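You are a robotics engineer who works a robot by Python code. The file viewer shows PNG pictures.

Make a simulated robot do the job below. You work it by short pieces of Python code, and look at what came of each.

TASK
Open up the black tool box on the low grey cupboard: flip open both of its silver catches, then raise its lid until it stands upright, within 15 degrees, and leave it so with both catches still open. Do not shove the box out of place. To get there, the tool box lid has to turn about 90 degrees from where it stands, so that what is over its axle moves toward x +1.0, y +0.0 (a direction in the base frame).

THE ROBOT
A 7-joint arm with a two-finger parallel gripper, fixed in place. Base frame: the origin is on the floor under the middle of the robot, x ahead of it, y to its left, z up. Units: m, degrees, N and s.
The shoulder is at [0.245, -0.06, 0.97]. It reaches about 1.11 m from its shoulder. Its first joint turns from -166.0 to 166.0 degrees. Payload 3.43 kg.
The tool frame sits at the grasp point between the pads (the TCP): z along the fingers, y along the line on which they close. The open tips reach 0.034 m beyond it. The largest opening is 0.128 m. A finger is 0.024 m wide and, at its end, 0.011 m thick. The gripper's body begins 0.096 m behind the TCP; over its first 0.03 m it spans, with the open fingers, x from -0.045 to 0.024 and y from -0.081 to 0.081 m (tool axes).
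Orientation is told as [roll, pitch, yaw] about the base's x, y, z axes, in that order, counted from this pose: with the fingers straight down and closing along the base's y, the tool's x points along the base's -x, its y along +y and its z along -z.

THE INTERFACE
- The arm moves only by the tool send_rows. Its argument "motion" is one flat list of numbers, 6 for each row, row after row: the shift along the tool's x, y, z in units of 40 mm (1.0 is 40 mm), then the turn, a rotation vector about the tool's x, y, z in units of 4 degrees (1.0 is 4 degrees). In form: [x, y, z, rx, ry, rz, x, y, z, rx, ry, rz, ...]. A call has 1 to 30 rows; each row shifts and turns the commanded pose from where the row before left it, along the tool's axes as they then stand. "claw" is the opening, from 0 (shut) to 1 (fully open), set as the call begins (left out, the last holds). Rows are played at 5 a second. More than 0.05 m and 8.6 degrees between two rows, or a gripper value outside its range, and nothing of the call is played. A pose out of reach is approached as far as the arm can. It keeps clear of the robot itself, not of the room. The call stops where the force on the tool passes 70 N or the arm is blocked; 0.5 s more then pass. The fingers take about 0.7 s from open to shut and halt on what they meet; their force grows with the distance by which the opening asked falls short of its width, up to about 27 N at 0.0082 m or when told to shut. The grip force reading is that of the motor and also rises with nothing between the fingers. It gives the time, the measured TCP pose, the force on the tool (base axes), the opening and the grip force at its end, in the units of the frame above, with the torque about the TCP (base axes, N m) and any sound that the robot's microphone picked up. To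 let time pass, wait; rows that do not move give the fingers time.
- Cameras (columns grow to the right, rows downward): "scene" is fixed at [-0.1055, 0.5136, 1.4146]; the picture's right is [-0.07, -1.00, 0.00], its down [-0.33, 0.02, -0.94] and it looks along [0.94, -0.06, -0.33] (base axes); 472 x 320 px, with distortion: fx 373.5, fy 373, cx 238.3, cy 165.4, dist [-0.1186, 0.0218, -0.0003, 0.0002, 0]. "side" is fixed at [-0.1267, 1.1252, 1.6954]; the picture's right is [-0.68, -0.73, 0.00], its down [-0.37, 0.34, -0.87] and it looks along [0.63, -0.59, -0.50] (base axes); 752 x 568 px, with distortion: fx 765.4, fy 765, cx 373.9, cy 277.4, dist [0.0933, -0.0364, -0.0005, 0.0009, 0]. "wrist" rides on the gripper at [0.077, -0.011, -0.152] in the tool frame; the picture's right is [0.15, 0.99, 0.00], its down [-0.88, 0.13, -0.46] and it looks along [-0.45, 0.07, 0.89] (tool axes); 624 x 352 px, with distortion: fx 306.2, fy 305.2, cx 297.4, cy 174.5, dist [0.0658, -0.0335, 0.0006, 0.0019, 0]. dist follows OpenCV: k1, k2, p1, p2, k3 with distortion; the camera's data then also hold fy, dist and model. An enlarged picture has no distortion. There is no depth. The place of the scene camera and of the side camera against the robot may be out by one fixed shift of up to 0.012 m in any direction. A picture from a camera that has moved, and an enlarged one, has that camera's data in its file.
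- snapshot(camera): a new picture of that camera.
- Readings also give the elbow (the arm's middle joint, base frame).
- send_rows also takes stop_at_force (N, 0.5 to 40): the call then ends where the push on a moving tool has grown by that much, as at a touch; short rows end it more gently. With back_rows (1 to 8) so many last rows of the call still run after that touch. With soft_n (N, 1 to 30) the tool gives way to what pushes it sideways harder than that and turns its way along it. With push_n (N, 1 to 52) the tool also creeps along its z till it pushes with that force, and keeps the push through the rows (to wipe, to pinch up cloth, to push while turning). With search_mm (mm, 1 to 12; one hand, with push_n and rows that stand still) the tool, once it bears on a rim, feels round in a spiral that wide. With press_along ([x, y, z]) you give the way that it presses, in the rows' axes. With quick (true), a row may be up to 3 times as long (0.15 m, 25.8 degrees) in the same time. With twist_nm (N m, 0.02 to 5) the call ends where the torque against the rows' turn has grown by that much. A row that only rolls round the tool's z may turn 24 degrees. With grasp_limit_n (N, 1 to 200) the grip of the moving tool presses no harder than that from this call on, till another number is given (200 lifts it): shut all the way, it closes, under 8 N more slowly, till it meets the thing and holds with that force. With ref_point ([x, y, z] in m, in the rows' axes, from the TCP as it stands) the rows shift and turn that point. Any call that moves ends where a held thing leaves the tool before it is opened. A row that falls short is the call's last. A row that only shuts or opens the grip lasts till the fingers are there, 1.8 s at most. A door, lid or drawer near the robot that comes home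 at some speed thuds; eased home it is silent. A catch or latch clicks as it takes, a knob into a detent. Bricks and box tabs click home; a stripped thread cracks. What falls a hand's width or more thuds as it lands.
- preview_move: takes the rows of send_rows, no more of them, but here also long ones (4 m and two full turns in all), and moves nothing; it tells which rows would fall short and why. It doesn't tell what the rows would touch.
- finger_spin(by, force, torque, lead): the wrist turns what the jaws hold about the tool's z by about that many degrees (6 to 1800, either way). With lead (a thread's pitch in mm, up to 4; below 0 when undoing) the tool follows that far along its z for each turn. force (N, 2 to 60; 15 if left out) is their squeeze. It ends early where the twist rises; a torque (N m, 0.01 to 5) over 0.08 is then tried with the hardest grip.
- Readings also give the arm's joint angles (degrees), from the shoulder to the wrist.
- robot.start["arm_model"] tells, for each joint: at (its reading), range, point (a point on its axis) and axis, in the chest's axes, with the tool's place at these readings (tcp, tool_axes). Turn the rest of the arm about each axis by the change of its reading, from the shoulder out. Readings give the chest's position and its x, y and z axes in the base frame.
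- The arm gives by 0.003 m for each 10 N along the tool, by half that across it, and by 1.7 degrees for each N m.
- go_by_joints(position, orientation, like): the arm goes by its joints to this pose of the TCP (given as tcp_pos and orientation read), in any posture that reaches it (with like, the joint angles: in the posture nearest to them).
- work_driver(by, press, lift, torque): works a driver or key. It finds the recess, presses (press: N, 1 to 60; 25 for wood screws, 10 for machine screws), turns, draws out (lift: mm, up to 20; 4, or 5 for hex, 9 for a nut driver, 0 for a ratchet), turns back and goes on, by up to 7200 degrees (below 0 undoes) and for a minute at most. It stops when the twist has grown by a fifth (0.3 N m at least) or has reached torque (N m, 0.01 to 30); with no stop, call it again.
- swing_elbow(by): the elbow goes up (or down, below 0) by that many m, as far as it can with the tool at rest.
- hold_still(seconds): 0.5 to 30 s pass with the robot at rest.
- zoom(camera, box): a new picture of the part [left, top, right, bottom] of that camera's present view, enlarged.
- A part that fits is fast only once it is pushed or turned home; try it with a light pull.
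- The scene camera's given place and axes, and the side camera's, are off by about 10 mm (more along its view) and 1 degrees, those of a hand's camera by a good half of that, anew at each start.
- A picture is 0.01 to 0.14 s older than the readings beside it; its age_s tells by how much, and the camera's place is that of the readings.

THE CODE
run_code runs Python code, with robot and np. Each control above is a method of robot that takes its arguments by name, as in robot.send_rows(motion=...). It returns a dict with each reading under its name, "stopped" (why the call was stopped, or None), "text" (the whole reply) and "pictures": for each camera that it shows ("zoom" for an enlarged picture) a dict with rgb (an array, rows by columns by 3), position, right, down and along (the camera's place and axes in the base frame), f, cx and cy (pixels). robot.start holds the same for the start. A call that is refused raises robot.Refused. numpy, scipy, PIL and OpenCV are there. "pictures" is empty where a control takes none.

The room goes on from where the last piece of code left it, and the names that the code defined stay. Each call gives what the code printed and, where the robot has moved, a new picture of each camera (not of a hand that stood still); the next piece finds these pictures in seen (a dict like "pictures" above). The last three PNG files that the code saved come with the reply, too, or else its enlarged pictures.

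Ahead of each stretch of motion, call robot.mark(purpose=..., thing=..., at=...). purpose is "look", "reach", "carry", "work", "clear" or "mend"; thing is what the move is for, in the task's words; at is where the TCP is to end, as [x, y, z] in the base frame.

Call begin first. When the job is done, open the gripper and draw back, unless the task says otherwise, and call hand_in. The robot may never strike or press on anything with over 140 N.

Request:
begin()

```text
The code runs in /workdir/runs/start0.
time: 0.0
tcp_pos: [0.4408, 0.3644, 1.3009]
orientation: [0.2, 0.1, 0.0]
contact_force: [-0.3, -0.9, 0.6]
moment: [0.0, 0.02, 0.02]
finger_gap: 0.128
grip_force: 0.1
joint angles: [-78.9, 4.5, -12.4, 71.6, 1.7, 103.6, 64.9]
elbow: [0.2672, 0.0118, 1.4213]
chest position: [0.2575, -0.0004, 0.9665]
chest axes: [[0.9999, -0.0002, -0.0137], [0.0002, 1.0, 0.0], [0.0137, 0.0, 0.9999]]
at 0 s; pictures: scene, wrist, side
```

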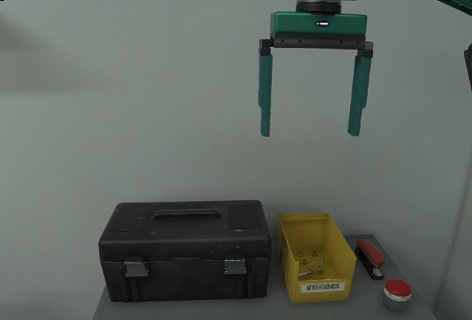

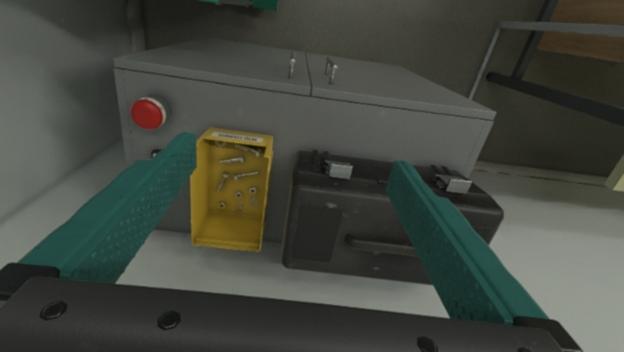

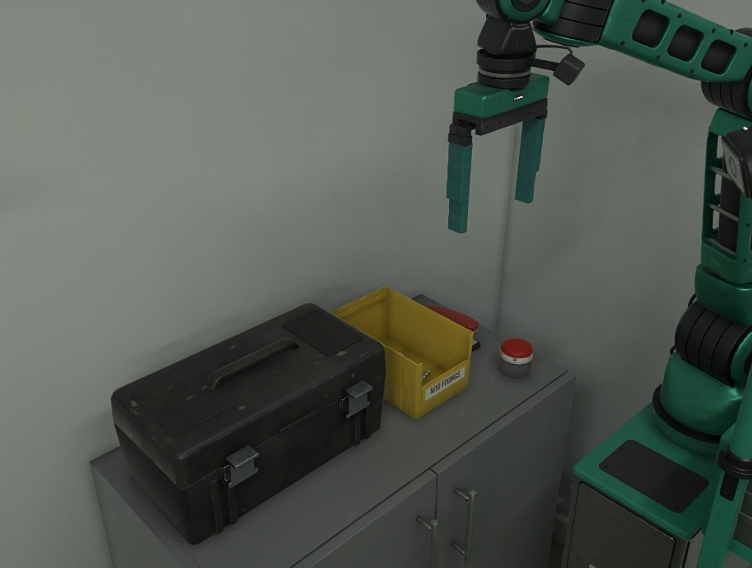

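```python
from PIL import Image
import cv2
print(robot.start.keys())
print(robot.start['arm_model'])
for k,v in robot.start['pictures'].items(): print(k,{a:b for a,b in v.items() if a!='rgb'})
Z={}
def zoom(cam,box,name,gain=1.0):
    r=robot.zoom(camera=cam,box=box)
    p=r['pictures']['zoom']; Z[name]=p
    im=p['rgb']
    if gain!=1: im=(255*(im/255.)**(1/gain)).astype(np.uint8)
    Image.fromarray(im).save(name+'.png')
    print(name,p['rgb'].shape,{a:b for a,b in p.items() if a!='rgb'})
    return p
zoom('side',[190,420,290,520],'s1',1.5)
zoom('side',[310,360,410,460],'s2',1.5)
zoom('scene',[90,185,290,315],'c0',1.5)
```

```text
dict_keys(['stopped', 'text', 'time', 'tcp_pos', 'orientation', 'contact_force', 'moment', 'finger_gap', 'grip_force', 'joint angles', 'elbow', 'chest position', 'chest axes', 'pictures', 'arm_model'])
{'at': [-78.92, 4.49, -12.39, 71.61, 1.75, 103.61, 64.89], 'range': [[-164.0, 164.0], [-84.0, 118.0], [-147.0, 147.0], [2.0, 147.0], [-84.0, 84.0], [-115.0, 115.0], [-172.0, 172.0]], 'point': [[-0.0112, -0.06, -0.1465], [-0.0133, -0.06, 0.0035], [-0.0131, -0.0495, 0.1398], [0.0039, 0.0128, 0.455], [0.1191, 0.2875, 0.5737], [0.1542, 0.3633, 0.5951], [0.156, 0.3635, 0.5251]], 'axis': [[0.0137, 0.0, -0.9999], [-0.9813, 0.1921, -0.0134], [0.0014, 0.0768, 0.997], [-0.9171, 0.3976, -0.0293], [0.1244, 0.2156, -0.9685], [-0.9051, 0.4246, -0.0218], [0.0253, 0.0027, -0.9997]], 'slides': [False, False, False, False, False, False, False], 'tcp': [0.1605, 0.364, 0.3441], 'tool_axes': [[-0.9997, 0.0003, -0.0253], [0.0003, 1.0, 0.0027], [0.0253, 0.0027, -0.9997]]}
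scene {'position': array([-0.1055,  0.5136,  1.4146]), 'right': array([-0.0661, -0.9978,  0.    ]), 'down': array([-0.3313,  0.0219, -0.9433]), 'along': array([ 0.9412, -0.0623, -0.332 ]), 'f': 373.5, 'cx': 238.3, 'cy': 165.4, 'fy': 373.0, 'dist': array([-0.1186,  0.0218, -0.0003,  0.0002,  0.    ]), 'model': 'radial', 'age_s': 0.065}
wrist {'position': array([0.3642, 0.3529, 1.4542]), 'right': array([-0.1459,  0.9893,  0.0037]), 'down': array([0.8815, 0.1283, 0.4543]), 'along': array([ 0.4489,  0.0695, -0.8909]), 'f': 306.2, 'cx': 297.4, 'cy': 174.5, 'fy': 305.2, 'dist': array([ 0.0658, -0.0335,  0.0006,  0.0019,  0.    ]), 'model': 'radial', 'age_s': 0.023}
side {'position': array([-0.1267,  1.1252,  1.6954]), 'right': array([-0.6798, -0.7334,  0.    ]), 'down': array([-0.3677,  0.3408, -0.8652]), 'along': array([ 0.6346, -0.5882, -0.5013]), 'f': 765.4, 'cx': 373.9, 'cy': 277.4, 'fy': 765.0, 'dist': array([ 0.0933, -0.0364, -0.0005,  0.0009,  0.    ]), 'model': 'radial', 'age_s': 0.058}
s1 (567, 752, 3) {'position': array([-0.1267,  1.1252,  1.6954]), 'right': array([-0.6798, -0.7334,  0.    ]), 'down': array([-0.3677,  0.3408, -0.8652]), 'along': array([ 0.6346, -0.5882, -0.5013]), 'f': 4390.4, 'cx': 1138.0, 'cy': -812.4, 'age_s': 0.058}
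s2 (567, 752, 3) {'position': array([-0.1267,  1.1252,  1.6954]), 'right': array([-0.6798, -0.7334,  0.    ]), 'down': array([-0.3677,  0.3408, -0.8652]), 'along': array([ 0.6346, -0.5882, -0.5013]), 'f': 4372.4, 'cx': 455.2, 'cy': -471.5, 'age_s': 0.058}
c0 (319, 472, 3) {'position': array([-0.1055,  0.5136,  1.4146]), 'right': array([-0.0661, -0.9978,  0.    ]), 'down': array([-0.3313,  0.0219, -0.9433]), 'along': array([ 0.9412, -0.0623, -0.332 ]), 'f': 851.0, 'cx': 351.5, 'cy': -40.6, 'age_s': 0.065}
at 0 s; pictures: s1.png, s2.png, c0.png
```

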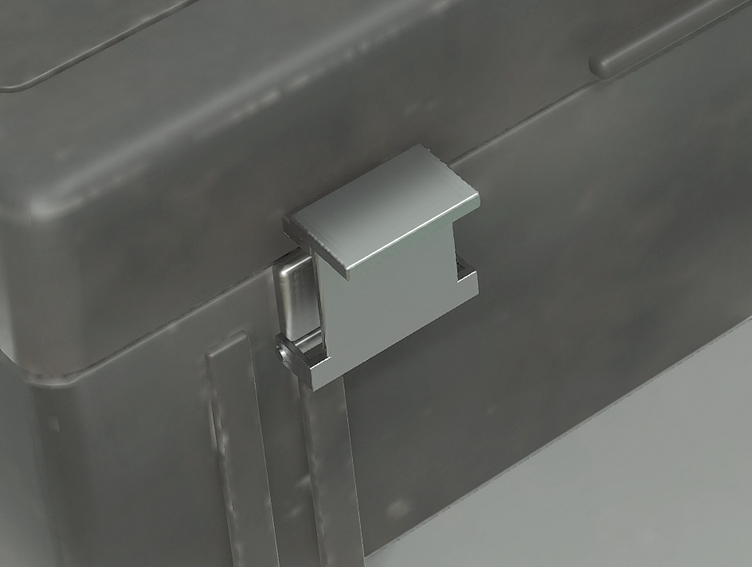

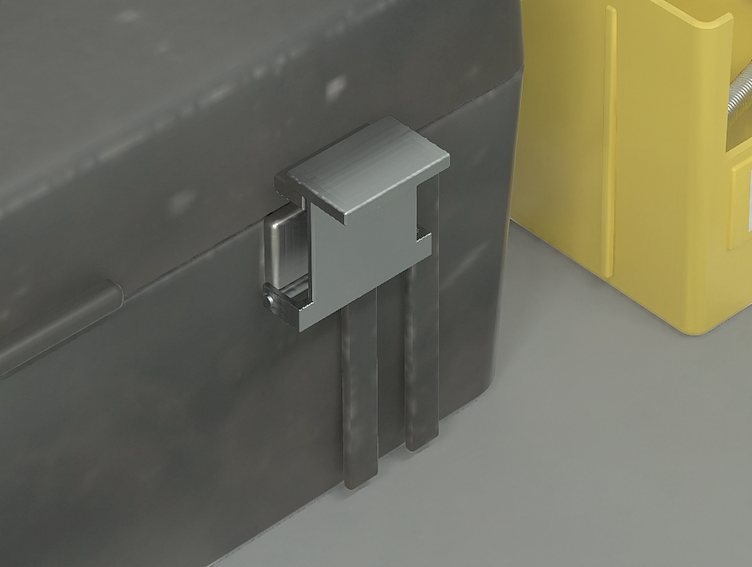

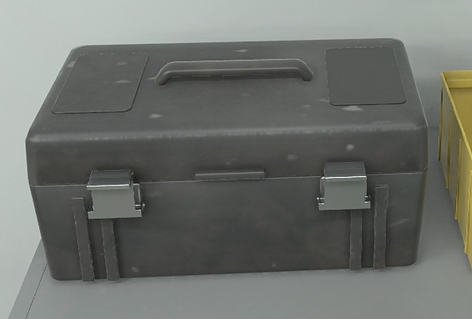

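```python
zoom('scene',[105,245,175,295],'c1',1.5)
zoom('scene',[200,245,270,295],'c2',1.5)
zoom('wrist',[300,145,390,195],'w2',1.5)
```

```text
c1 (319, 472, 3) {'position': array([-0.1055,  0.5136,  1.4146]), 'right': array([-0.0661, -0.9978,  0.    ]), 'down': array([-0.3313,  0.0219, -0.9433]), 'along': array([ 0.9412, -0.0623, -0.332 ]), 'f': 2231.7, 'cx': 837.5, 'cy': -480.9, 'age_s': 0.065}
c2 (319, 472, 3) {'position': array([-0.1055,  0.5136,  1.4146]), 'right': array([-0.0661, -0.9978,  0.    ]), 'down': array([-0.3313,  0.0219, -0.9433]), 'along': array([ 0.9412, -0.0623, -0.332 ]), 'f': 2304.8, 'cx': 256.8, 'cy': -495.0, 'age_s': 0.065}
w2 (350, 624, 3) {'position': array([0.3642, 0.3529, 1.4542]), 'right': array([-0.1459,  0.9893,  0.0037]), 'down': array([0.8815, 0.1283, 0.4543]), 'along': array([ 0.4489,  0.0695, -0.8909]), 'f': 2136.8, 'cx': -17.9, 'cy': 206.5, 'age_s': 0.023}
at 0 s; pictures: c1.png, c2.png, w2.png
```

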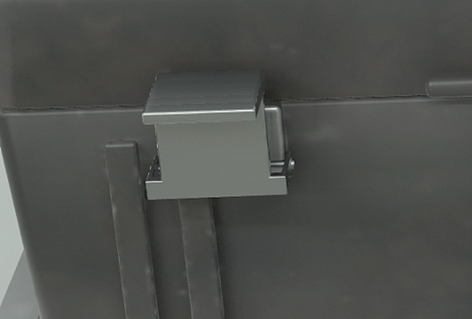

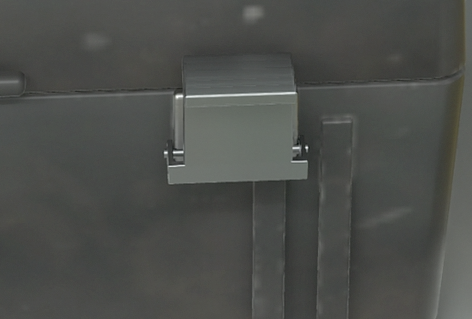

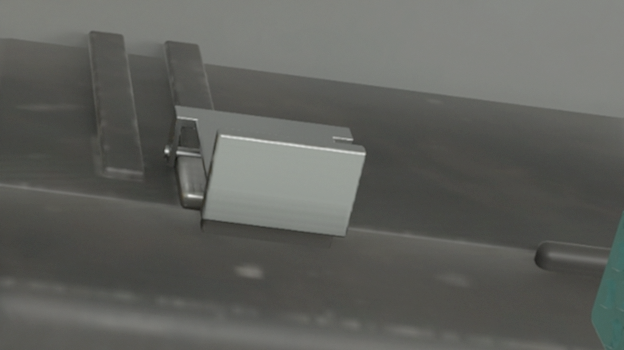

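```python
zoom('wrist',[410,155,500,205],'w1',1.5)
zoom('wrist',[270,135,520,295],'w0',1.5)
zoom('side',[80,290,410,560],'s0',1.5)
```

```text
w1 (350, 624, 3) {'position': array([0.3642, 0.3529, 1.4542]), 'right': array([-0.1459,  0.9893,  0.0037]), 'down': array([0.8815, 0.1283, 0.4543]), 'along': array([ 0.4489,  0.0695, -0.8909]), 'f': 2157.7, 'cx': -777.1, 'cy': 136.9, 'age_s': 0.023}
w0 (350, 624, 3) {'position': array([0.3642, 0.3529, 1.4542]), 'right': array([-0.1459,  0.9893,  0.0037]), 'down': array([0.8815, 0.1283, 0.4543]), 'along': array([ 0.4489,  0.0695, -0.8909]), 'f': 673.0, 'cx': 104.2, 'cy': 87.0, 'age_s': 0.023}
s0 (567, 752, 3) {'position': array([-0.1267,  1.1252,  1.6954]), 'right': array([-0.6798, -0.7334,  0.    ]), 'down': array([-0.3677,  0.3408, -0.8652]), 'along': array([ 0.6346, -0.5882, -0.5013]), 'f': 1625.8, 'cx': 646.2, 'cy': -26.7, 'age_s': 0.058}
at 0 s; pictures: w1.png, w0.png, s0.png
```

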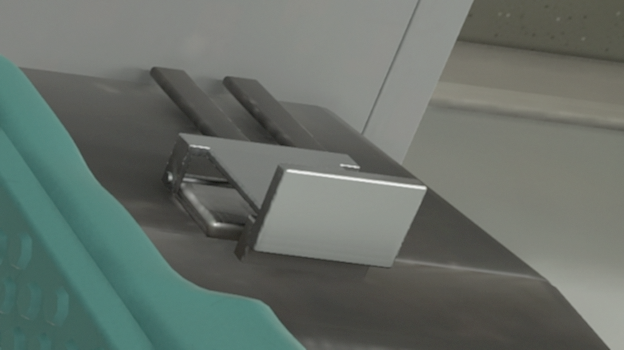

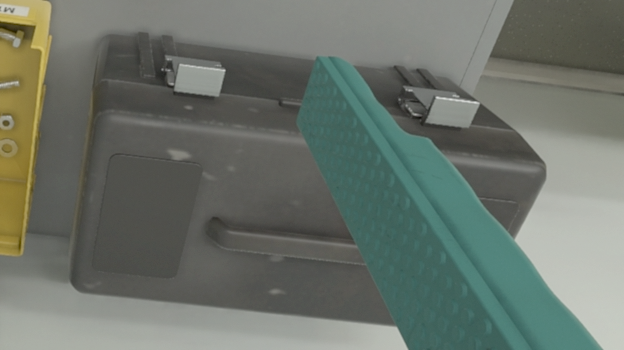

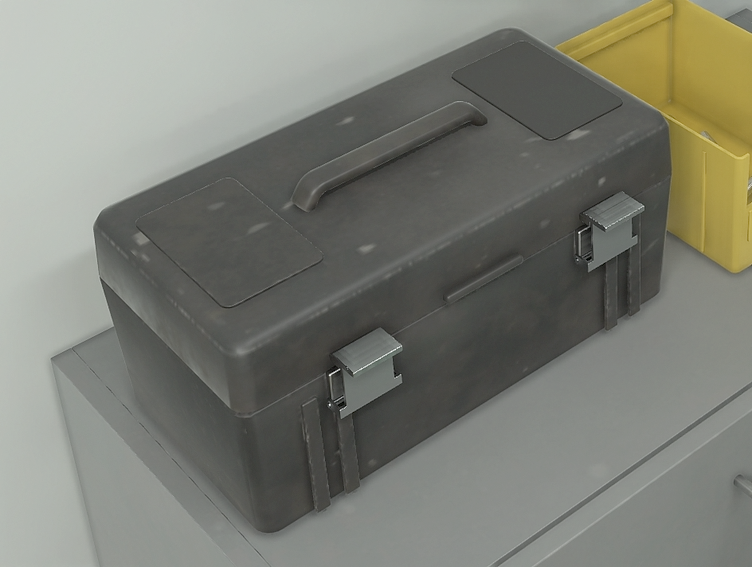

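```python
np.set_printoptions(precision=4,suppress=True,linewidth=150)
def ray(p,uv):
    u,v=uv
    if 'dist' in p:
        K=np.array([[p['f'],0,p['cx']],[0,p['fy'],p['cy']],[0,0,1]])
        x,y=cv2.undistortPoints(np.array([[[u,v]]],float),K,np.array(p['dist']))[0,0]
    else: x,y=(u-p['cx'])/p['f'],(v-p['cy'])/p['f']
    d=x*np.array(p['right'])+y*np.array(p['down'])+np.array(p['along'])
    return np.array(p['position']),d/np.linalg.norm(d)
def tri(obs):
    A=np.zeros((3,3));b=np.zeros(3);R=[]
    for n,uv in obs.items():
        o,d=ray(Z[n],uv);M=np.eye(3)-np.outer(d,d);A+=M;b+=M@o;R.append((o,M))
    X=np.linalg.solve(A,b)
    return X,[round(float(np.linalg.norm(M@(X-o))*1000),1) for o,M in R]
def proj(p,X):
    d=np.array(X)-p['position'];x=d@p['right']/(d@p['along']);y=d@p['down']/(d@p['along'])
    if 'dist' in p:
        k1,k2,p1,p2,k3=p['dist'];r=x*x+y*y;s=1+k1*r+k2*r*r
        x,y=x*s+2*p1*x*y+p2*(r+2*x*x),y*s+p1*(r+2*y*y)+2*p2*x*y
        return np.array([p['f']*x+p['cx'],p['fy']*y+p['cy']])
    return np.array([p['f']*x+p['cx'],p['f']*y+p['cy']])
OBS={
'1FL':dict(s1=(347,268),c1=(143,113),w1=(426,187)),
'1FR':dict(s1=(479,194),c1=(256,110),w1=(285,169)),
'1BL':dict(s1=(288,215),c1=(157,73),w1=(391,266)),
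'1BR':dict(s1=(420,144),c1=(263,71),w1=(253,251)),
'1bFL':dict(s1=(313,391),c1=(147,199)),
'1bFR':dict(s1=(478,293),c1=(287,194),w1=(180,134)),
'1pR':dict(c1=(292,164),w1=(168,178)),
'2FL':dict(s2=(345,214),c2=(185,97),w2=(365,152)),
'2FR':dict(s2=(449,155),c2=(297,94),w2=(219,135)),
'2BL':dict(s2=(283,171),c2=(183,57),w2=(345,236)),
'2BR':dict(s2=(388,115),c2=(290,54),w2=(202,219)),
'2bFL':dict(s2=(300,332),c2=(168,184),w2=(350,127)),
'2bFR':dict(s2=(431,254),c2=(307,179),w2=(176,106)),
'2pR':dict(c2=(307,149),w2=(167,152)),
'2pL':dict(c2=(165,153),s2=(268,299)),
'lipR':dict(s2=(121,290),c2=(24,84),w2=(536,256)),
'lipL':dict(s1=(591,66),c1=(426,88)),
'padR_FR':dict(s0=(623,102),c0=(406,102),w0=(109,154)),
'padR_FL':dict(s0=(551,141),c0=(329,105),w0=(203,163)),
'padR_BL':dict(s0=(451,75),c0=(325,48),w0=(178,278)),
'padR_BR':dict(s0=(523,39),c0=(392,46),w0=(91,271)),
'padL_FR':dict(s0=(326,258),c0=(132,110)),
'padL_FL':dict(s0=(225,310),c0=(50,113)),
'padL_BL':dict(s0=(133,221),c0=(80,55)),
'padL_BR':dict(s0=(229,176),c0=(149,54)),
'rib2b':dict(s2=(424,446),w2=(106,33),c0=(379,268)),
'rib1b':dict(s0=(351,490),c0=(113,279),w1=(166,68)),
'hR':dict(s0=(484,121),c0=(309,78),w0=(209,230)),
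'hL':dict(s0=(299,208),c0=(159,82)),
}
for k,o in OBS.items(): print(k,*tri(o))
```

```text
1FL [0.594 0.722 0.936] [9.6, 10.3, 1.0]
1FR [0.5947 0.6822 0.9349] [9.9, 10.5, 0.9]
1BL [0.6193 0.7224 0.9362] [9.7, 10.4, 1.1]
1BR [0.62   0.6832 0.935 ] [10.0, 10.1, 0.9]
1bFL [0.608  0.7287 0.8895] [10.1, 10.1]
1bFR [0.6088 0.6771 0.8879] [10.0, 10.6, 1.0]
1pR [0.6146 0.669  0.9077] [2.2, 2.2]
2FL [0.5975 0.4955 0.9317] [10.1, 10.8, 1.9]
2FR [0.5986 0.4553 0.9305] [10.3, 10.8, 1.6]
2BL [0.6235 0.4956 0.9317] [10.1, 10.8, 1.6]
2BR [0.6241 0.4557 0.9306] [10.5, 10.9, 1.5]
2bFL [0.6109 0.5018 0.8851] [10.3, 11.1, 1.9]
2bFR [0.6121 0.4501 0.8839] [10.5, 11.2, 1.8]
2pR [0.6157 0.4461 0.907 ] [1.2, 1.2]
2pL [0.624  0.5034 0.8903] [10.7, 10.7]
lipR [0.6264 0.5538 0.9206] [10.5, 10.7, 1.2]
lipL [0.6268 0.6251 0.9214] [9.7, 9.7]
padR_FR [0.6744 0.407  0.9672] [11.8, 12.3, 2.9]
padR_FL [0.6689 0.4873 0.9707] [11.0, 11.3, 2.3]
padR_BL [0.7932 0.4888 0.975 ] [14.2, 13.4, 1.3]
padR_BR [0.7995 0.4085 0.9719] [14.2, 13.4, 2.0]
padL_FR [0.6682 0.6904 0.9731] [11.8, 11.8]
padL_FL [0.665  0.7708 0.9755] [10.8, 10.8]
padL_BL [0.7903 0.7704 0.9779] [12.4, 12.4]
padL_BR [0.7921 0.6926 0.9761] [12.1, 12.1]
rib2b [0.629  0.4381 0.7939] [11.9, 3.0, 12.9]
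rib1b [0.626  0.7166 0.7983] [10.4, 12.3, 3.1]
hR [0.7334 0.5064 0.9695] [15.1, 11.1, 4.4]
hL [0.7303 0.6726 0.9715] [12.2, 12.2]
at 0 s; pictures: none, as the robot has not moved
```

```python
zoom('scene',[245,80,375,150],'cf',1.3)
zoom('side',[430,150,560,250],'sf',1.3)
zoom('wrist',[150,110,450,230],'wf',1.3)
from scipy.spatial.transform import Rotation as Rot
R0=np.diag([-1.,1,-1])
def Rof(o): return Rot.from_euler('xyz',o,degrees=True).as_matrix()@R0
def Oof(R): return Rot.from_matrix(R@R0.T).as_euler('xyz',degrees=True)
st=robot.start
P=np.array(st['tcp_pos']);R=Rof(st['orientation'])
for sy in (1,-1):
  for sx in (1,-1):
    for t in (0,.011):
        X=P+R@np.array([sx*.012,sy*(.064+t),.034])
        print(sx,sy,t,X,proj(Z['cf'],X),proj(Z['sf'],X),proj(Z['wf'],X))
```

```text
cf (319, 472, 3) {'position': array([-0.1055,  0.5136,  1.4146]), 'right': array([-0.0661, -0.9978,  0.    ]), 'down': array([-0.3313,  0.0219, -0.9433]), 'along': array([ 0.9412, -0.0623, -0.332 ]), 'f': 1324.3, 'cx': -23.8, 'cy': 341.6, 'age_s': 0.065}
sf (567, 752, 3) {'position': array([-0.1267,  1.1252,  1.6954]), 'right': array([-0.6798, -0.7334,  0.    ]), 'down': array([-0.3677,  0.3408, -0.8652]), 'along': array([ 0.6346, -0.5882, -0.5013]), 'f': 4351.0, 'cx': -308.8, 'cy': 722.1, 'age_s': 0.058}
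wf (350, 624, 3) {'position': array([0.3642, 0.3529, 1.4542]), 'right': array([-0.1459,  0.9893,  0.0037]), 'down': array([0.8815, 0.1283, 0.4543]), 'along': array([ 0.4489,  0.0695, -0.8909]), 'f': 645.3, 'cx': 307.4, 'cy': 184.6, 'age_s': 0.023}
1 1 0 [0.4287 0.4285 1.2671] [ 94.0645 247.0761] [285.1253 405.2765] [515.2463 125.541 ]
1 1 0.011 [0.4287 0.4395 1.2672] [ 68.0881 247.4446] [252.9273 419.8162] [549.3256 130.3282]
-1 1 0 [0.4527 0.4285 1.2671] [ 85.8447 232.6874] [204.4511 371.6071] [493.9569 192.9905]
-1 1 0.011 [0.4527 0.4395 1.2671] [ 60.8724 233.0242] [172.2202 385.7002] [526.3749 197.3022]
1 -1 0 [0.4287 0.3005 1.2667] [391.6187 242.8545] [630.6008 249.2694] [99.6633 67.1629]
1 -1 0.011 [0.4287 0.2895 1.2667] [416.7912 242.4974] [657.9911 236.9007] [62.2294 61.9044]
-1 -1 0 [0.4527 0.3005 1.2667] [372.0707 228.827 ] [550.6973 220.2097] [ 99.5951 140.5395]
-1 -1 0.011 [0.4527 0.2895 1.2666] [396.2996 228.5002] [578.1814 208.1921] [ 64.1598 135.8265]
at 0 s; pictures: cf.png, sf.png, wf.png
```

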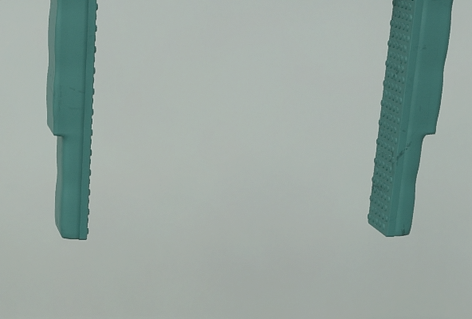

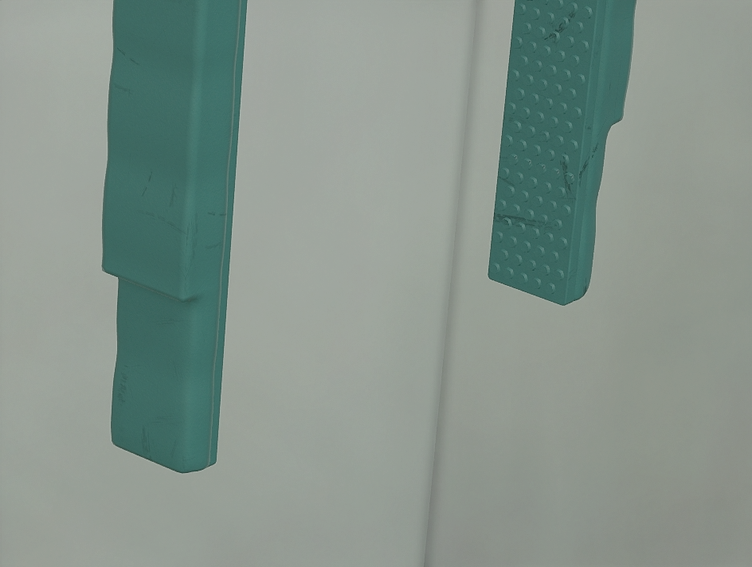

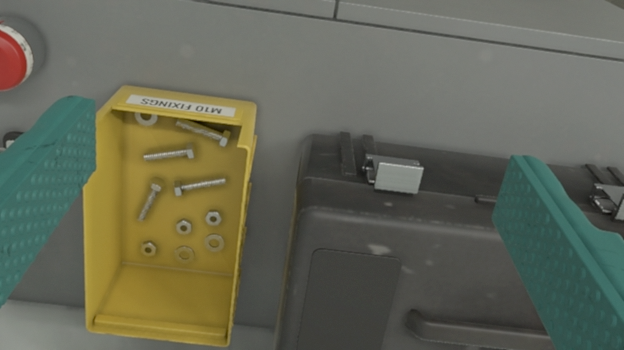

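```python
from scipy.optimize import least_squares
CAM={n:{'s':'side','c':'scene','w':'wrist'}[n[0]] for n in Z}
POSE={n:(P.copy(),R.copy()) for n in Z}
def tipX(P,R,sx,sy,t,g=.128): return P+R@np.array([sx*.0115,sy*(g/2+t),.034])
CTRL=[('cf',tipX(P,R,1,1,0),(87,239)),('cf',tipX(P,R,1,-1,0),(387,237)),('cf',tipX(P,R,-1,-1,0),(368,223)),
('sf',tipX(P,R,1,1,0),(216,463)),('sf',tipX(P,R,1,-1,0),(563,305)),('sf',tipX(P,R,-1,-1,0),(488,278)),
('wf',tipX(P,R,1,1,0),(511,155)),('wf',tipX(P,R,-1,1,0),(492,221)),('wf',tipX(P,R,1,-1,0),(96,99)),('wf',tipX(P,R,-1,-1,0),(96,171))]
idx={'scene':0,'side':1,'wrist':2}
def corr(p,cam,th):
    t=th[idx[cam]*6:idx[cam]*6+6]
    A=np.array([p['right'],p['down'],p['along']]).T
    q=dict(p);q['position']=p['position']+A@t[:3]
    B=A@Rot.from_rotvec(t[3:]).as_matrix()
    q['right'],q['down'],q['along']=B.T
    return q
LEVEL=[['1FL','1FR','2FL','2FR'],['1BL','1BR','2BL','2BR'],['1bFL','1bFR','2bFL','2bFR'],[k for k in OBS if k.startswith('pad')],['rib1b','rib2b']]
def bundle():
    global TH,PT
    keys=list(OBS)
    X0=np.array([tri(OBS[k])[0] for k in keys])
    def res(v):
        th=v[:18];X=dict(zip(keys,v[18:].reshape(-1,3)));r=[]
        C={n:corr(Z[n],CAM[n],th) for n in CAM}
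        for k in keys:
            for n,uv in OBS[k].items(): r+=list((proj(C[n],X[k])-uv)/(1+Z[n]['f']/3000))
        for n,Y,uv in CTRL:
            dist=np.linalg.norm(Y-C[n]['position'])
            r+=list((proj(C[n],Y)-uv)/(1+Z[n]['f']*.0007/dist))
        for L in LEVEL:
            z=np.array([X[k][2] for k in L]);r+=list((z-z.mean())/.0005)
        s=np.array([.008,.008,.013,.014,.014,.014]);r+=list(th/np.r_[s,s,s*.6])
        return np.array(r)
    S=least_squares(res,np.r_[np.zeros(18),X0.ravel()],x_scale=.01)
    TH=S.x[:18];PT=dict(zip(keys,S.x[18:].reshape(-1,3)))
    cov=np.linalg.inv(S.jac.T@S.jac);sd=np.sqrt(np.diag(cov))
    print('cost',S.cost,len(S.fun));print(TH.reshape(3,6))
    for i,k in enumerate(keys):print(k,PT[k],sd[18+3*i:21+3*i]*1000)
bundle()
```

```text
cost 36.48285508203605 214
[[ 0.002  -0.0094  0.0009 -0.0226  0.0016 -0.0056]
 [ 0.0089 -0.0037 -0.0017  0.0091  0.006  -0.0011]
 [ 0.0014 -0.0085  0.0007  0.0036 -0.0017  0.0046]]
1FL [0.58   0.7111 0.9439] [3.2708 2.809  3.1777]
1FR [0.58   0.6719 0.9437] [3.179 2.551 3.162]
1BL [0.6048 0.7114 0.9437] [3.4195 2.8598 3.2345]
1BR [0.605  0.6727 0.9435] [3.3347 2.6063 3.2218]
1bFL [0.5929 0.7171 0.8977] [3.6172 2.9586 3.6316]
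1bFR [0.5934 0.6667 0.8977] [3.4971 2.6272 3.6301]
1pR [0.6063 0.6664 0.901 ] [3.6578 2.7019 3.8077]
2FL [0.5801 0.4888 0.9438] [2.8784 1.5945 3.1384]
2FR [0.5803 0.4497 0.9437] [2.8456 1.4892 3.1425]
2BL [0.6053 0.4889 0.9436] [3.0563 1.6573 3.2066]
2BR [0.6053 0.45   0.9435] [3.0264 1.5557 3.2117]
2bFL [0.5931 0.4949 0.8978] [3.2382 1.7511 3.6164]
2bFR [0.5934 0.4446 0.8977] [3.1988 1.6288 3.6222]
2pR [0.6062 0.4438 0.9015] [3.3314 1.6684 3.7412]
2pL [0.606  0.4955 0.9019] [3.5668 1.8542 3.7803]
lipR [0.6094 0.5457 0.9315] [3.2188 1.9226 3.3417]
lipL [0.6106 0.6152 0.9305] [3.5127 2.3335 3.4691]
padR_FR [0.6529 0.4027 0.9807] [3.3632 1.7049 3.2658]
padR_FL [0.6504 0.4806 0.9809] [3.3662 1.7924 3.2519]
padR_BL [0.7751 0.4818 0.9812] [4.5513 2.1846 3.3054]
padR_BR [0.7783 0.4034 0.981 ] [4.5891 2.1227 3.3148]
padL_FR [0.6524 0.68   0.9807] [3.8778 2.8146 3.2774]
padL_FL [0.6515 0.759  0.9809] [4.0236 3.2971 3.2786]
padL_BL [0.7775 0.7584 0.9809] [5.173  3.6006 3.3157]
padL_BR [0.7776 0.6815 0.9808] [5.0241 3.1533 3.3127]
rib2b [0.6095 0.4325 0.8085] [3.8764 1.9246 4.7151]
rib1b [0.6096 0.7052 0.8084] [4.2429 3.1177 4.7152]
hR [0.7145 0.4991 0.979 ] [4.0383 2.0362 3.4653]
hL [0.7162 0.6618 0.9766] [4.8132 2.9282 3.8027]
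at 0 s; pictures: none, as the robot has not moved
```

```python
zoom('side',[195,325,315,405],'sh',1.7)
zoom('scene',[145,195,230,230],'ch',1.7)
zoom('side',[265,395,345,450],'sl',1.7)
```

```text
sh (567, 752, 3) {'position': array([-0.1267,  1.1252,  1.6954]), 'right': array([-0.6798, -0.7334,  0.    ]), 'down': array([-0.3677,  0.3408, -0.8652]), 'along': array([ 0.6346, -0.5882, -0.5013]), 'f': 4824.3, 'cx': 1122.2, 'cy': -267.4, 'age_s': 0.058}
ch (319, 472, 3) {'position': array([-0.1055,  0.5136,  1.4146]), 'right': array([-0.0661, -0.9978,  0.    ]), 'down': array([-0.3313,  0.0219, -0.9433]), 'along': array([ 0.9412, -0.0623, -0.332 ]), 'f': 2048.1, 'cx': 517.3, 'cy': -101.3, 'age_s': 0.065}
sl (567, 752, 3) {'position': array([-0.1267,  1.1252,  1.6954]), 'right': array([-0.6798, -0.7334,  0.    ]), 'down': array([-0.3677,  0.3408, -0.8652]), 'along': array([ 0.6346, -0.5882, -0.5013]), 'f': 7216.7, 'cx': 1023.5, 'cy': -1080.1, 'age_s': 0.058}
at 0 s; pictures: sh.png, ch.png, sl.png
```

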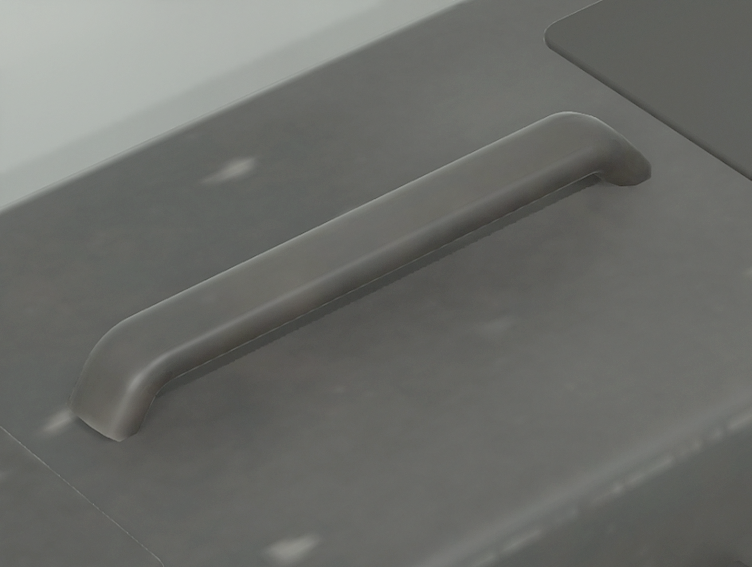

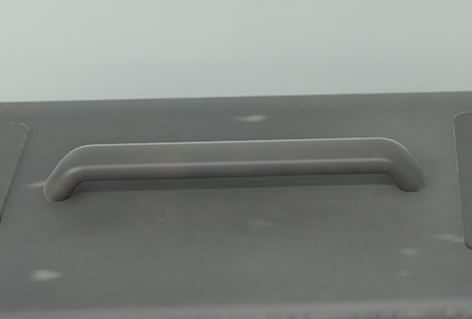

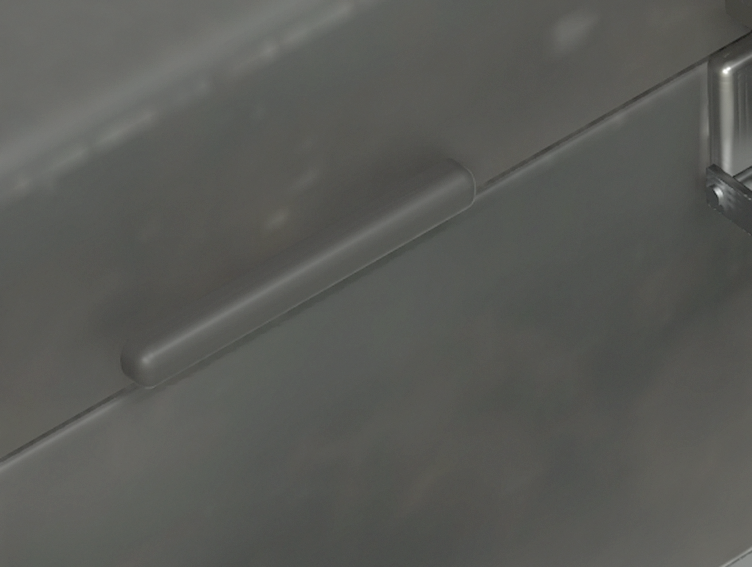

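```python
zoom('side',[215,440,270,492],'s1b',1.7)
zoom('scene',[160,245,215,275],'cl',1.7)
zoom('side',[80,370,230,555],'sb',1.7)
```

```text
s1b (567, 752, 3) {'position': array([-0.1267,  1.1252,  1.6954]), 'right': array([-0.6798, -0.7334,  0.    ]), 'down': array([-0.3677,  0.3408, -0.8652]), 'along': array([ 0.6346, -0.5882, -0.5013]), 'f': 8427.0, 'cx': 1812.3, 'cy': -1778.7, 'age_s': 0.058}
cl (319, 472, 3) {'position': array([-0.1055,  0.5136,  1.4146]), 'right': array([-0.0661, -0.9978,  0.    ]), 'down': array([-0.3313,  0.0219, -0.9433]), 'along': array([ 0.9412, -0.0623, -0.332 ]), 'f': 3140.5, 'cx': 668.9, 'cy': -646.8, 'age_s': 0.065}
sb (567, 752, 3) {'position': array([-0.1267,  1.1252,  1.6954]), 'right': array([-0.6798, -0.7334,  0.    ]), 'down': array([-0.3677,  0.3408, -0.8652]), 'along': array([ 0.6346, -0.5882, -0.5013]), 'f': 2378.2, 'cx': 1047.5, 'cy': -284.6, 'age_s': 0.058}
at 0 s; pictures: s1b.png, cl.png, sb.png
```

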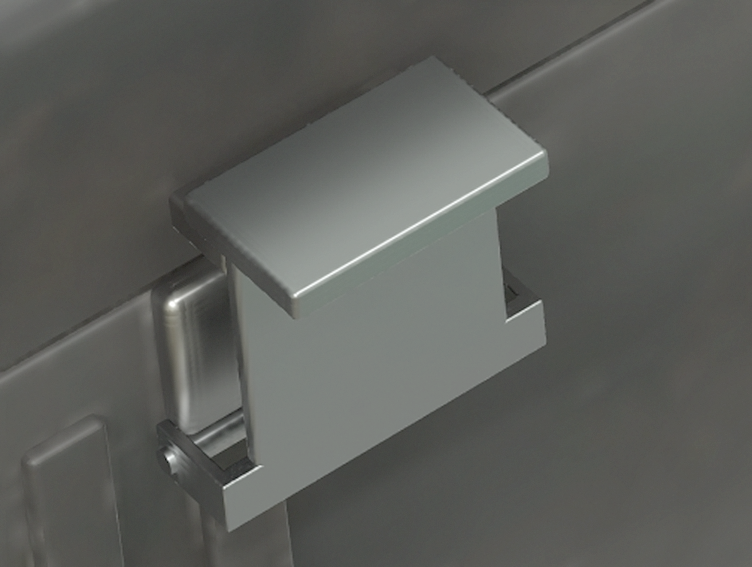

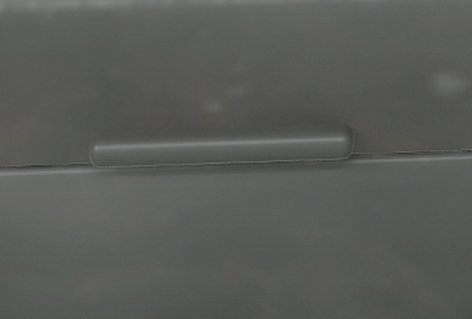

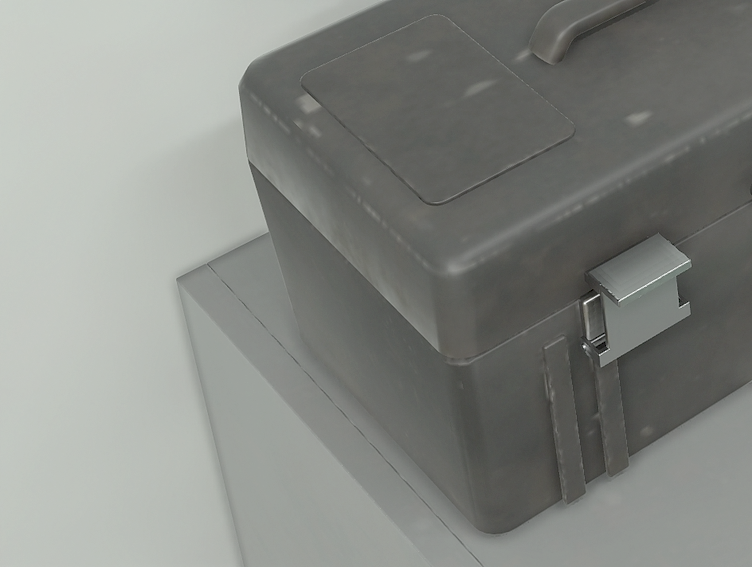

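```python
for n in Z: CAM.setdefault(n,{'s':'side','c':'scene','w':'wrist'}[n[0]])
for c in ('scene','side','wrist'):
    Z[c+'0']=robot.start['pictures'][c];CAM[c+'0']=c
def C(n): return corr(Z[n],CAM[n],TH)
def hit(n,uv,ax,val):
    o,d=ray(C(n),uv);return o+d*(val-o[ax])/d[ax]
print('cup back-left',hit('sb',(177,279),2,.805),hit('sb',(268,233),2,.805))
print('cup front',hit('side0',(574,376),2,.805),hit('wrist0',(494,112),2,.805),hit('wrist0',(114,59),2,.805))
print('wall floor',hit('w1',(460,40),2,0),hit('w1',(620,60),2,0))
print('seam front side',[hit('sl',uv,0,.613) for uv in [(0,462),(480,196),(700,63)]])
print('seam front scene',[hit('cl',uv,0,.613) for uv in [(0,168),(470,152)]])
print('seam front wrist',[hit('w2',uv,0,.613) for uv in [(0,186),(530,250)]])
print('seam back-left',hit('sb',(248,160),2,.928),'front-left',hit('sb',(452,361),2,.928),hit('sb',(400,309),2,.928),hit('sb',(300,210),2,.928))
print('top back',hit('ch',(240,97),2,.977),hit('sh',(230,105),2,.977),hit('w0',(250,310),2,.977))
print('top front',hit('sl',(150,75),2,.977),hit('w2',(150,320),2,.977),hit('c0',(230,130),2,.977))
print('lip',hit('sl',(148,358),1,.6152),hit('sl',(148,387),1,.6152),hit('sl',(122,355),1,.6162))
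print('lip wrist',hit('w2',(570,243),2,.930),hit('w2',(570,274),2,.935))
print('catch prof',[hit('s1b',uv,1,.7113) for uv in [(296,294),(298,320),(186,196),(169,198),(174,228),(222,262),(238,275),(256,464)]])
print('bin',hit('side0',(419,363),0,.60),hit('side0',(416,419),2,.805))
zoom('wrist',[470,140,624,230],'wwall',1.3)
```

```text
cup back-left [0.8859 0.8006 0.805 ] [0.8861 0.7477 0.805 ]
cup front [0.4755 0.0186 0.805 ] [0.4757 0.7889 0.805 ] [0.4788 0.0133 0.805 ]
wall floor [0.8749 1.3556 0.    ] [0.8739 1.4799 0.    ]
seam front side [array([0.613 , 0.6385, 0.9237]), array([0.613 , 0.5406, 0.9224]), array([0.613 , 0.4922, 0.9242])]
seam front scene [array([0.613 , 0.6397, 0.9244]), array([0.613 , 0.515 , 0.9245])]
seam front wrist [array([0.613 , 0.397 , 0.9231]), array([0.613 , 0.5472, 0.9213])]
seam back-left [0.8015 0.7808 0.928 ] front-left [0.6137 0.7784 0.928 ] [0.6583 0.7787 0.928 ] [0.7506 0.7797 0.928 ]
top back [0.8095 0.585  0.977 ] [0.8101 0.5587 0.977 ] [0.8079 0.5589 0.977 ]
top front [0.619  0.6006 0.977 ] [0.6191 0.4359 0.977 ] [0.6166 0.5794 0.977 ]
lip [0.604  0.6152 0.9371] [0.6045 0.6152 0.9308] [0.6097 0.6162 0.9347]
lip wrist [0.6051 0.5543 0.93  ] [0.6121 0.5549 0.935 ]
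catch prof [array([0.5791, 0.7113, 0.9448]), array([0.5793, 0.7113, 0.9402]), array([0.604 , 0.7113, 0.9444]), array([0.6084, 0.7113, 0.941 ]), array([0.6081, 0.7113, 0.9361]), array([0.5968, 0.7113, 0.938 ]), array([0.5931, 0.7113, 0.9384]), array([0.5942, 0.7113, 0.9048])]
bin [0.6    0.3223 0.9177] [0.5921 0.333  0.805 ]
wwall (350, 624, 3) {'position': array([0.3642, 0.3529, 1.4542]), 'right': array([-0.1459,  0.9893,  0.0037]), 'down': array([0.8815, 0.1283, 0.4543]), 'along': array([ 0.4489,  0.0695, -0.8909]), 'f': 1211.8, 'cx': -637.9, 'cy': 134.4, 'age_s': 0.023}
at 0 s; pictures: wwall.png
```

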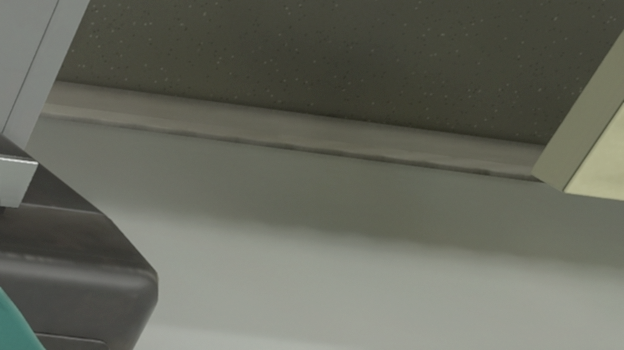

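```python
from scipy.spatial.transform import Slerp
last=robot.start
def cur(): return np.array(last['tcp_pos']),Rof(last['orientation'])
def Rh(a,roll=0,yaw=0):
    # a: degrees below horizontal, pointing +x
    return Rot.from_euler('z',yaw,degrees=True).as_matrix()@Rot.from_euler('y',-(90-a),degrees=True).as_matrix()@R0@Rot.from_euler('z',roll,degrees=True).as_matrix()
def rows(poses,start=None):
    p,r=start or cur();out=[]
    for q,s in poses:
        out+=list(r.T@(q-p)/.04)+list(np.degrees(Rot.from_matrix(r.T@s).as_rotvec())/4);p,r=q,s
    return [float(x) for x in out]
def path(q,s,n,via=(),start=None,ease=True):
    p,r=start or cur();sl=Slerp([0,1],Rot.from_matrix([r,s]));out=[]
    for i in range(1,n+1):
        t=i/n
        if ease: t=.5*t+.5*(3*t*t-2*t**3)
        c=[np.array(x,float) for x in (p,*via,q)]
        while len(c)>1:c=[a*(1-t)+b*t for a,b in zip(c,c[1:])]
        out.append((c[0],sl(t).as_matrix()))
    return out
def send(poses,start=None,**k):
    global last
    last=robot.send_rows(motion=rows(poses,start),**k);print(last['text']);return last
Rc=Rh(40);print(Rc,Oof(Rc))
pin2=np.array([.588,.4693,.941]);pin1=np.array([.588,.6917,.941])
g2=pin2-.023*Rc[:,2];g1=pin1-.023*Rc[:,2]
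pre=g2-.055*Rc[:,2]
pl=path(pre,Rc,13,via=[[.47,.46,1.10]])
print(robot.preview_move(motion=rows(pl))['text'])
for roll in (90,-90,0):
    Rl=Rh(0,roll)
    seq=[(pre,Rc),(g2,Rc),(g2+[-.022,0,-.06],Rc),(g1-.05*Rc[:,2],Rc),(g1,Rc),(g1+[-.022,0,-.06],Rc),(np.array([.50,.60,.93]),Rl),(np.array([.575,.58,.935]),Rl),(np.array([.61,.58,1.04]),Rl),(np.array([.69,.58,1.11]),Rh(-10,roll)),(np.array([.81,.58,1.135]),Rl)]
    r=robot.preview_move(motion=rows(seq));print(roll,r['text'])
```

```text
[[-0.6428  0.      0.766 ]
 [ 0.      1.      0.    ]
 [-0.766   0.     -0.6428]] [  0. -50.   0.]
would fall short: row 13 (row 13: the arm would meet the robot's body; short by 0.012 m and 2.0 degrees; another posture of the arm reaches the last pose)
90 would fall short: row 1 (row 1: the arm would meet the robot's body; short by 0.02 m and 3.0 degrees; another posture of the arm reaches the last pose)
-90 would fall short: row 1 (row 1: the arm would meet the robot's body; short by 0.02 m and 3.0 degrees; another posture of the arm reaches the last pose)
0 would fall short: row 1, 7 (row 1: the arm would meet the robot's body; short by 0.02 m and 3.0 degrees; another posture of the arm reaches the last pose)
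at 0 s; pictures: scene, wrist, side
```

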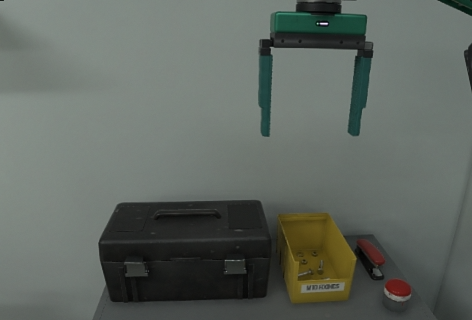

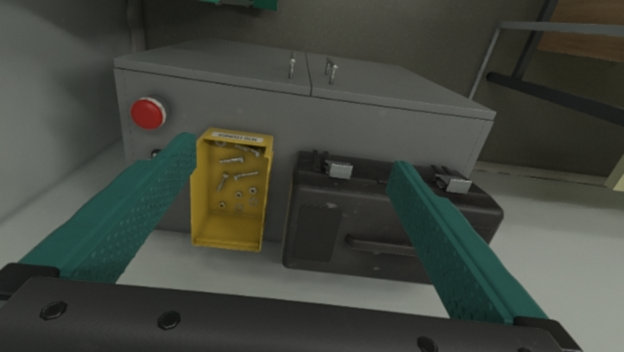

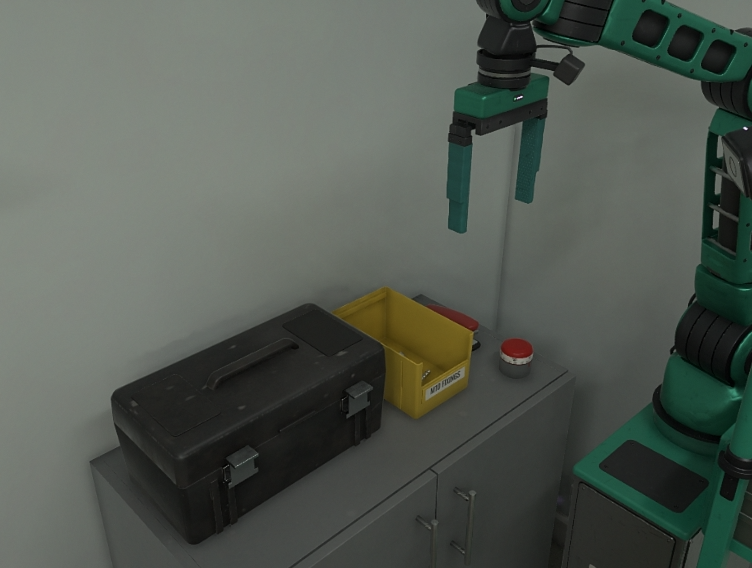

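```python
AM=robot.start['arm_model'];CP=np.array(robot.start['chest position']);CA=np.array(robot.start['chest axes']).T
def fk(q):
    Rr=np.eye(3);t=np.zeros(3);pts=[]
    for i in range(7):
        a=np.array(AM['axis'][i]);p=np.array(AM['point'][i]);pts.append(CP+CA@(Rr@p+t))
        Ri=Rot.from_rotvec(a/np.linalg.norm(a)*np.radians(q[i]-AM['at'][i])).as_matrix()
        t=t+Rr@(p-Ri@p);Rr=Rr@Ri
    return CP+CA@(Rr@np.array(AM['tcp'])+t),CA@Rr@np.array(AM['tool_axes']).T,np.array(pts)
print(fk(AM['at']))
def catch_arc(y,th,a,rel=(-.018,.0395),depth=.023,piv=(.606,.9015)):
    r=Rot.from_euler('y',-th,degrees=True).apply([rel[0],0,rel[1]])
    Rr=Rh(a);return np.array([piv[0],y,piv[1]])+r-depth*Rr[:,2],Rr
for a0,a1 in ((50,50),(60,40),(70,40)):
  for roll in (90,-90):
    Rl=Rh(0,roll)
    g2,Rc=catch_arc(.4693,0,a0);g1,_=catch_arc(.6917,0,a0)
    e2,Re=catch_arc(.4693,100,a1);e1,_=catch_arc(.6917,100,a1)
    seq=[(g2-.05*Rc[:,2],Rc),(g2,Rc),catch_arc(.4693,50,(a0+a1)/2),(e2,Re),(e2-.04*Re[:,2],Re),(g1-.05*Rc[:,2],Rc),(g1,Rc),(e1,Re),(e1-.04*Re[:,2],Re),(np.array([.54,.59,.93]),Rl),(np.array([.575,.58,.935]),Rl),(np.array([.61,.58,1.04]),Rl),(np.array([.69,.58,1.11]),Rh(-10,roll)),(np.array([.81,.58,1.135]),Rl)]
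    r=robot.preview_move(motion=rows(seq));print(a0,a1,roll,r['text'])
zoom('side',[500,0,752,568],'sbody',1.3)
```

```text
(array([0.4228, 0.3636, 1.3084]), array([[-0.9999,  0.0005,  0.0116],
       [ 0.0005,  1.    ,  0.0027],
       [-0.0116,  0.0027, -0.9999]]), array([[ 0.2443, -0.0604,  0.8202],
       [ 0.2442, -0.0604,  0.9702],
       [ 0.2463, -0.0499,  1.1065],
       [ 0.2676,  0.0124,  1.4214],
       [ 0.3845,  0.2871,  1.5385],
       [ 0.4199,  0.3629,  1.5594],
       [ 0.4208,  0.3631,  1.4894]]))
50 50 90 would fall short: row 4 (row 4: the arm would meet the robot's body; short by 0.035 m and 0.0 degrees; another posture of the arm reaches the last pose)
50 50 -90 would fall short: row 4 (row 4: the arm would meet the robot's body; short by 0.035 m and 0.0 degrees; another posture of the arm reaches the last pose)
60 40 90 would fall short: row 4 (row 4: the arm would meet the robot's body; short by 0.03 m and 7.0 degrees; another posture of the arm reaches the last pose)
60 40 -90 would fall short: row 4 (row 4: the arm would meet the robot's body; short by 0.03 m and 7.0 degrees; another posture of the arm reaches the last pose)
70 40 90 every row is in reach
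70 40 -90 every row is in reach
sbody (567, 752, 3) {'position': array([-0.1267,  1.1252,  1.6954]), 'right': array([-0.6798, -0.7334,  0.    ]), 'down': array([-0.3677,  0.3408, -0.8652]), 'along': array([ 0.6346, -0.5882, -0.5013]), 'f': 774.8, 'cx': 363.1, 'cy': 276.9, 'age_s': 0.058}
at 0 s; pictures: scene, wrist, side, sbody.png
```

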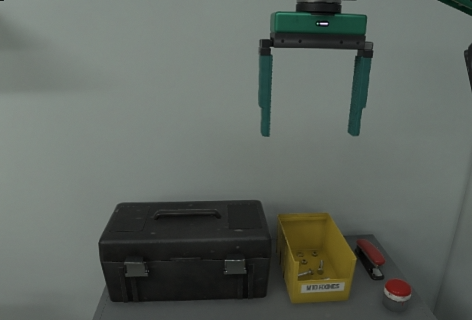

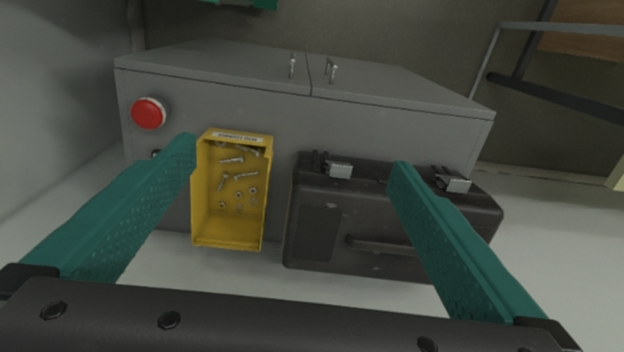

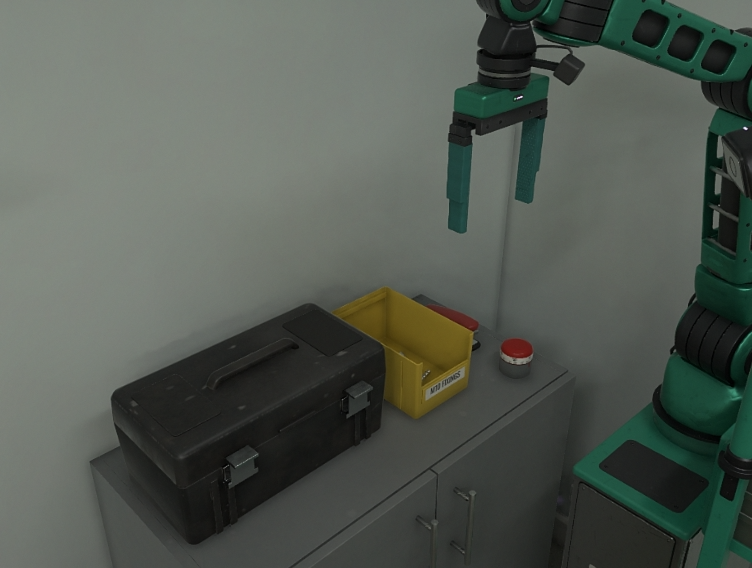

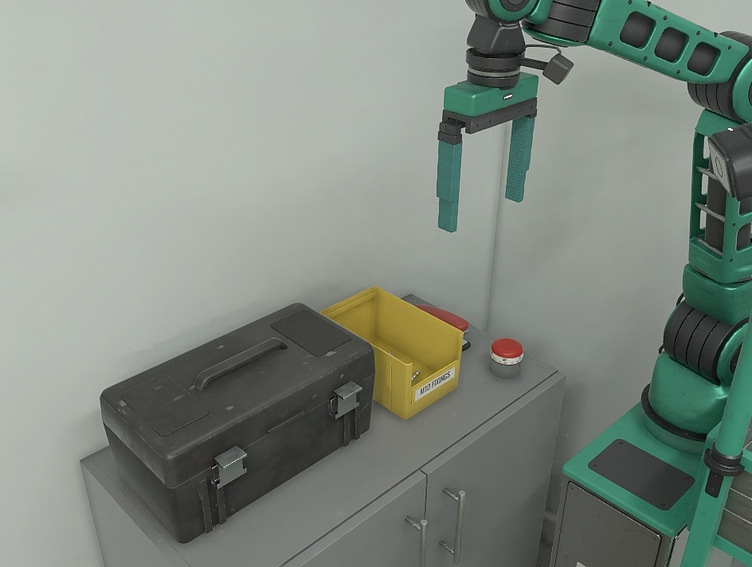

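```python
g2,Rc=catch_arc(.4693,0,70)
pre=g2-.04*Rc[:,2]
pl=path(pre,Rc,12,via=[pre-.12*Rc[:,2]])
print(robot.preview_move(motion=rows(pl+[(g2,Rc)]+[catch_arc(.4693,t,70-.3*t) for t in range(10,111,10)]))['text'])
robot.mark(purpose='reach',thing='right silver catch of the tool box',at=list(g2))
send(pl,claw=.5)
def zoomat(cam,X,half,name,gain=1.5):
    p=robot.snapshot(camera=cam)['pictures'][cam]
    u,v=proj(corr(p,cam,TH),X);h,w=p['rgb'].shape[:2];hv=half*h/w
    u=np.clip(u,half,w-half);v=np.clip(v,hv,h-hv)
    r=robot.zoom(camera=cam,box=[int(u-half),int(v-hv),int(u+half),int(v+hv)])
    q=r['pictures']['zoom'];Z[name]=q;CAM[name]=cam;POSE[name]=cur()
    Image.fromarray((255*(q['rgb']/255.)**(1/gain)).astype(np.uint8)).save(name+'.png')
zoomat('wrist',[.585,.4693,.95],95,'wa')
zoomat('side',[.585,.4693,.95],62,'sa')
zoomat('scene',[.585,.4693,.95],45,'ca')
for k in PT:
    if k[0]=='2':print(k,proj(C('wa'),PT[k]))
P,R=cur()
for sy in (1,-1):
  for sx in (1,-1):
    X=tipX(P,R,sx,sy,0,last['finger_gap']);print(sx,sy,X,[proj(C(n),X).round(1) for n in('wa','sa','ca')])
```

```text
every row is in reach
time: 3.7
tcp_pos: [0.5652, 0.4686, 1.0026]
orientation: [0.0, -19.8, -0.3]
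contact_force: [0.5, 0.4, -0.3]
moment: [0.01, 0.02, 0.04]
finger_gap: 0.0637
grip_force: 0.0
joint angles: [-101.3, 24.8, -45.0, 96.7, 1.0, 54.7, 60.0]
elbow: [0.2316, 0.16, 1.3702]
joints allow a turn about the tool's z of: [120.0, -60.0]
chest position: [0.2575, -0.0004, 0.9665]
chest axes: [[0.9999, -0.0002, -0.0137], [0.0002, 1.0, 0.0], [0.0137, 0.0, 0.9999]]
2FL [403.1657 152.0154]
2FR [228.5886 129.731 ]
2BL [383.4447 230.1477]
2BR [222.972  209.6558]
2bFL [414.2106  77.8276]
2bFR [224.3174  52.9509]
2pR [217.037  100.0322]
2pL [407.0346 125.8326]
1 1 [0.5661 0.5004 0.9667] [array([476.5, 182.5]), array([339.7, 321.6]), array([167. , 152.6])]
-1 1 [0.5877 0.5003 0.9745] [array([452.8, 283.6]), array([283.1, 258.2]), array([165.8, 107.3])]
1 -1 [0.5657 0.4367 0.9667] [array([154. , 139.3]), array([522.4, 218.5]), array([320.2, 148. ])]
-1 -1 [0.5874 0.4366 0.9745] [array([146.1, 244.8]), array([466.1, 157.9]), array([315.8, 103. ])]
at 4 s; pictures: scene, wrist, side, wa.png, sa.png, ca.png
```

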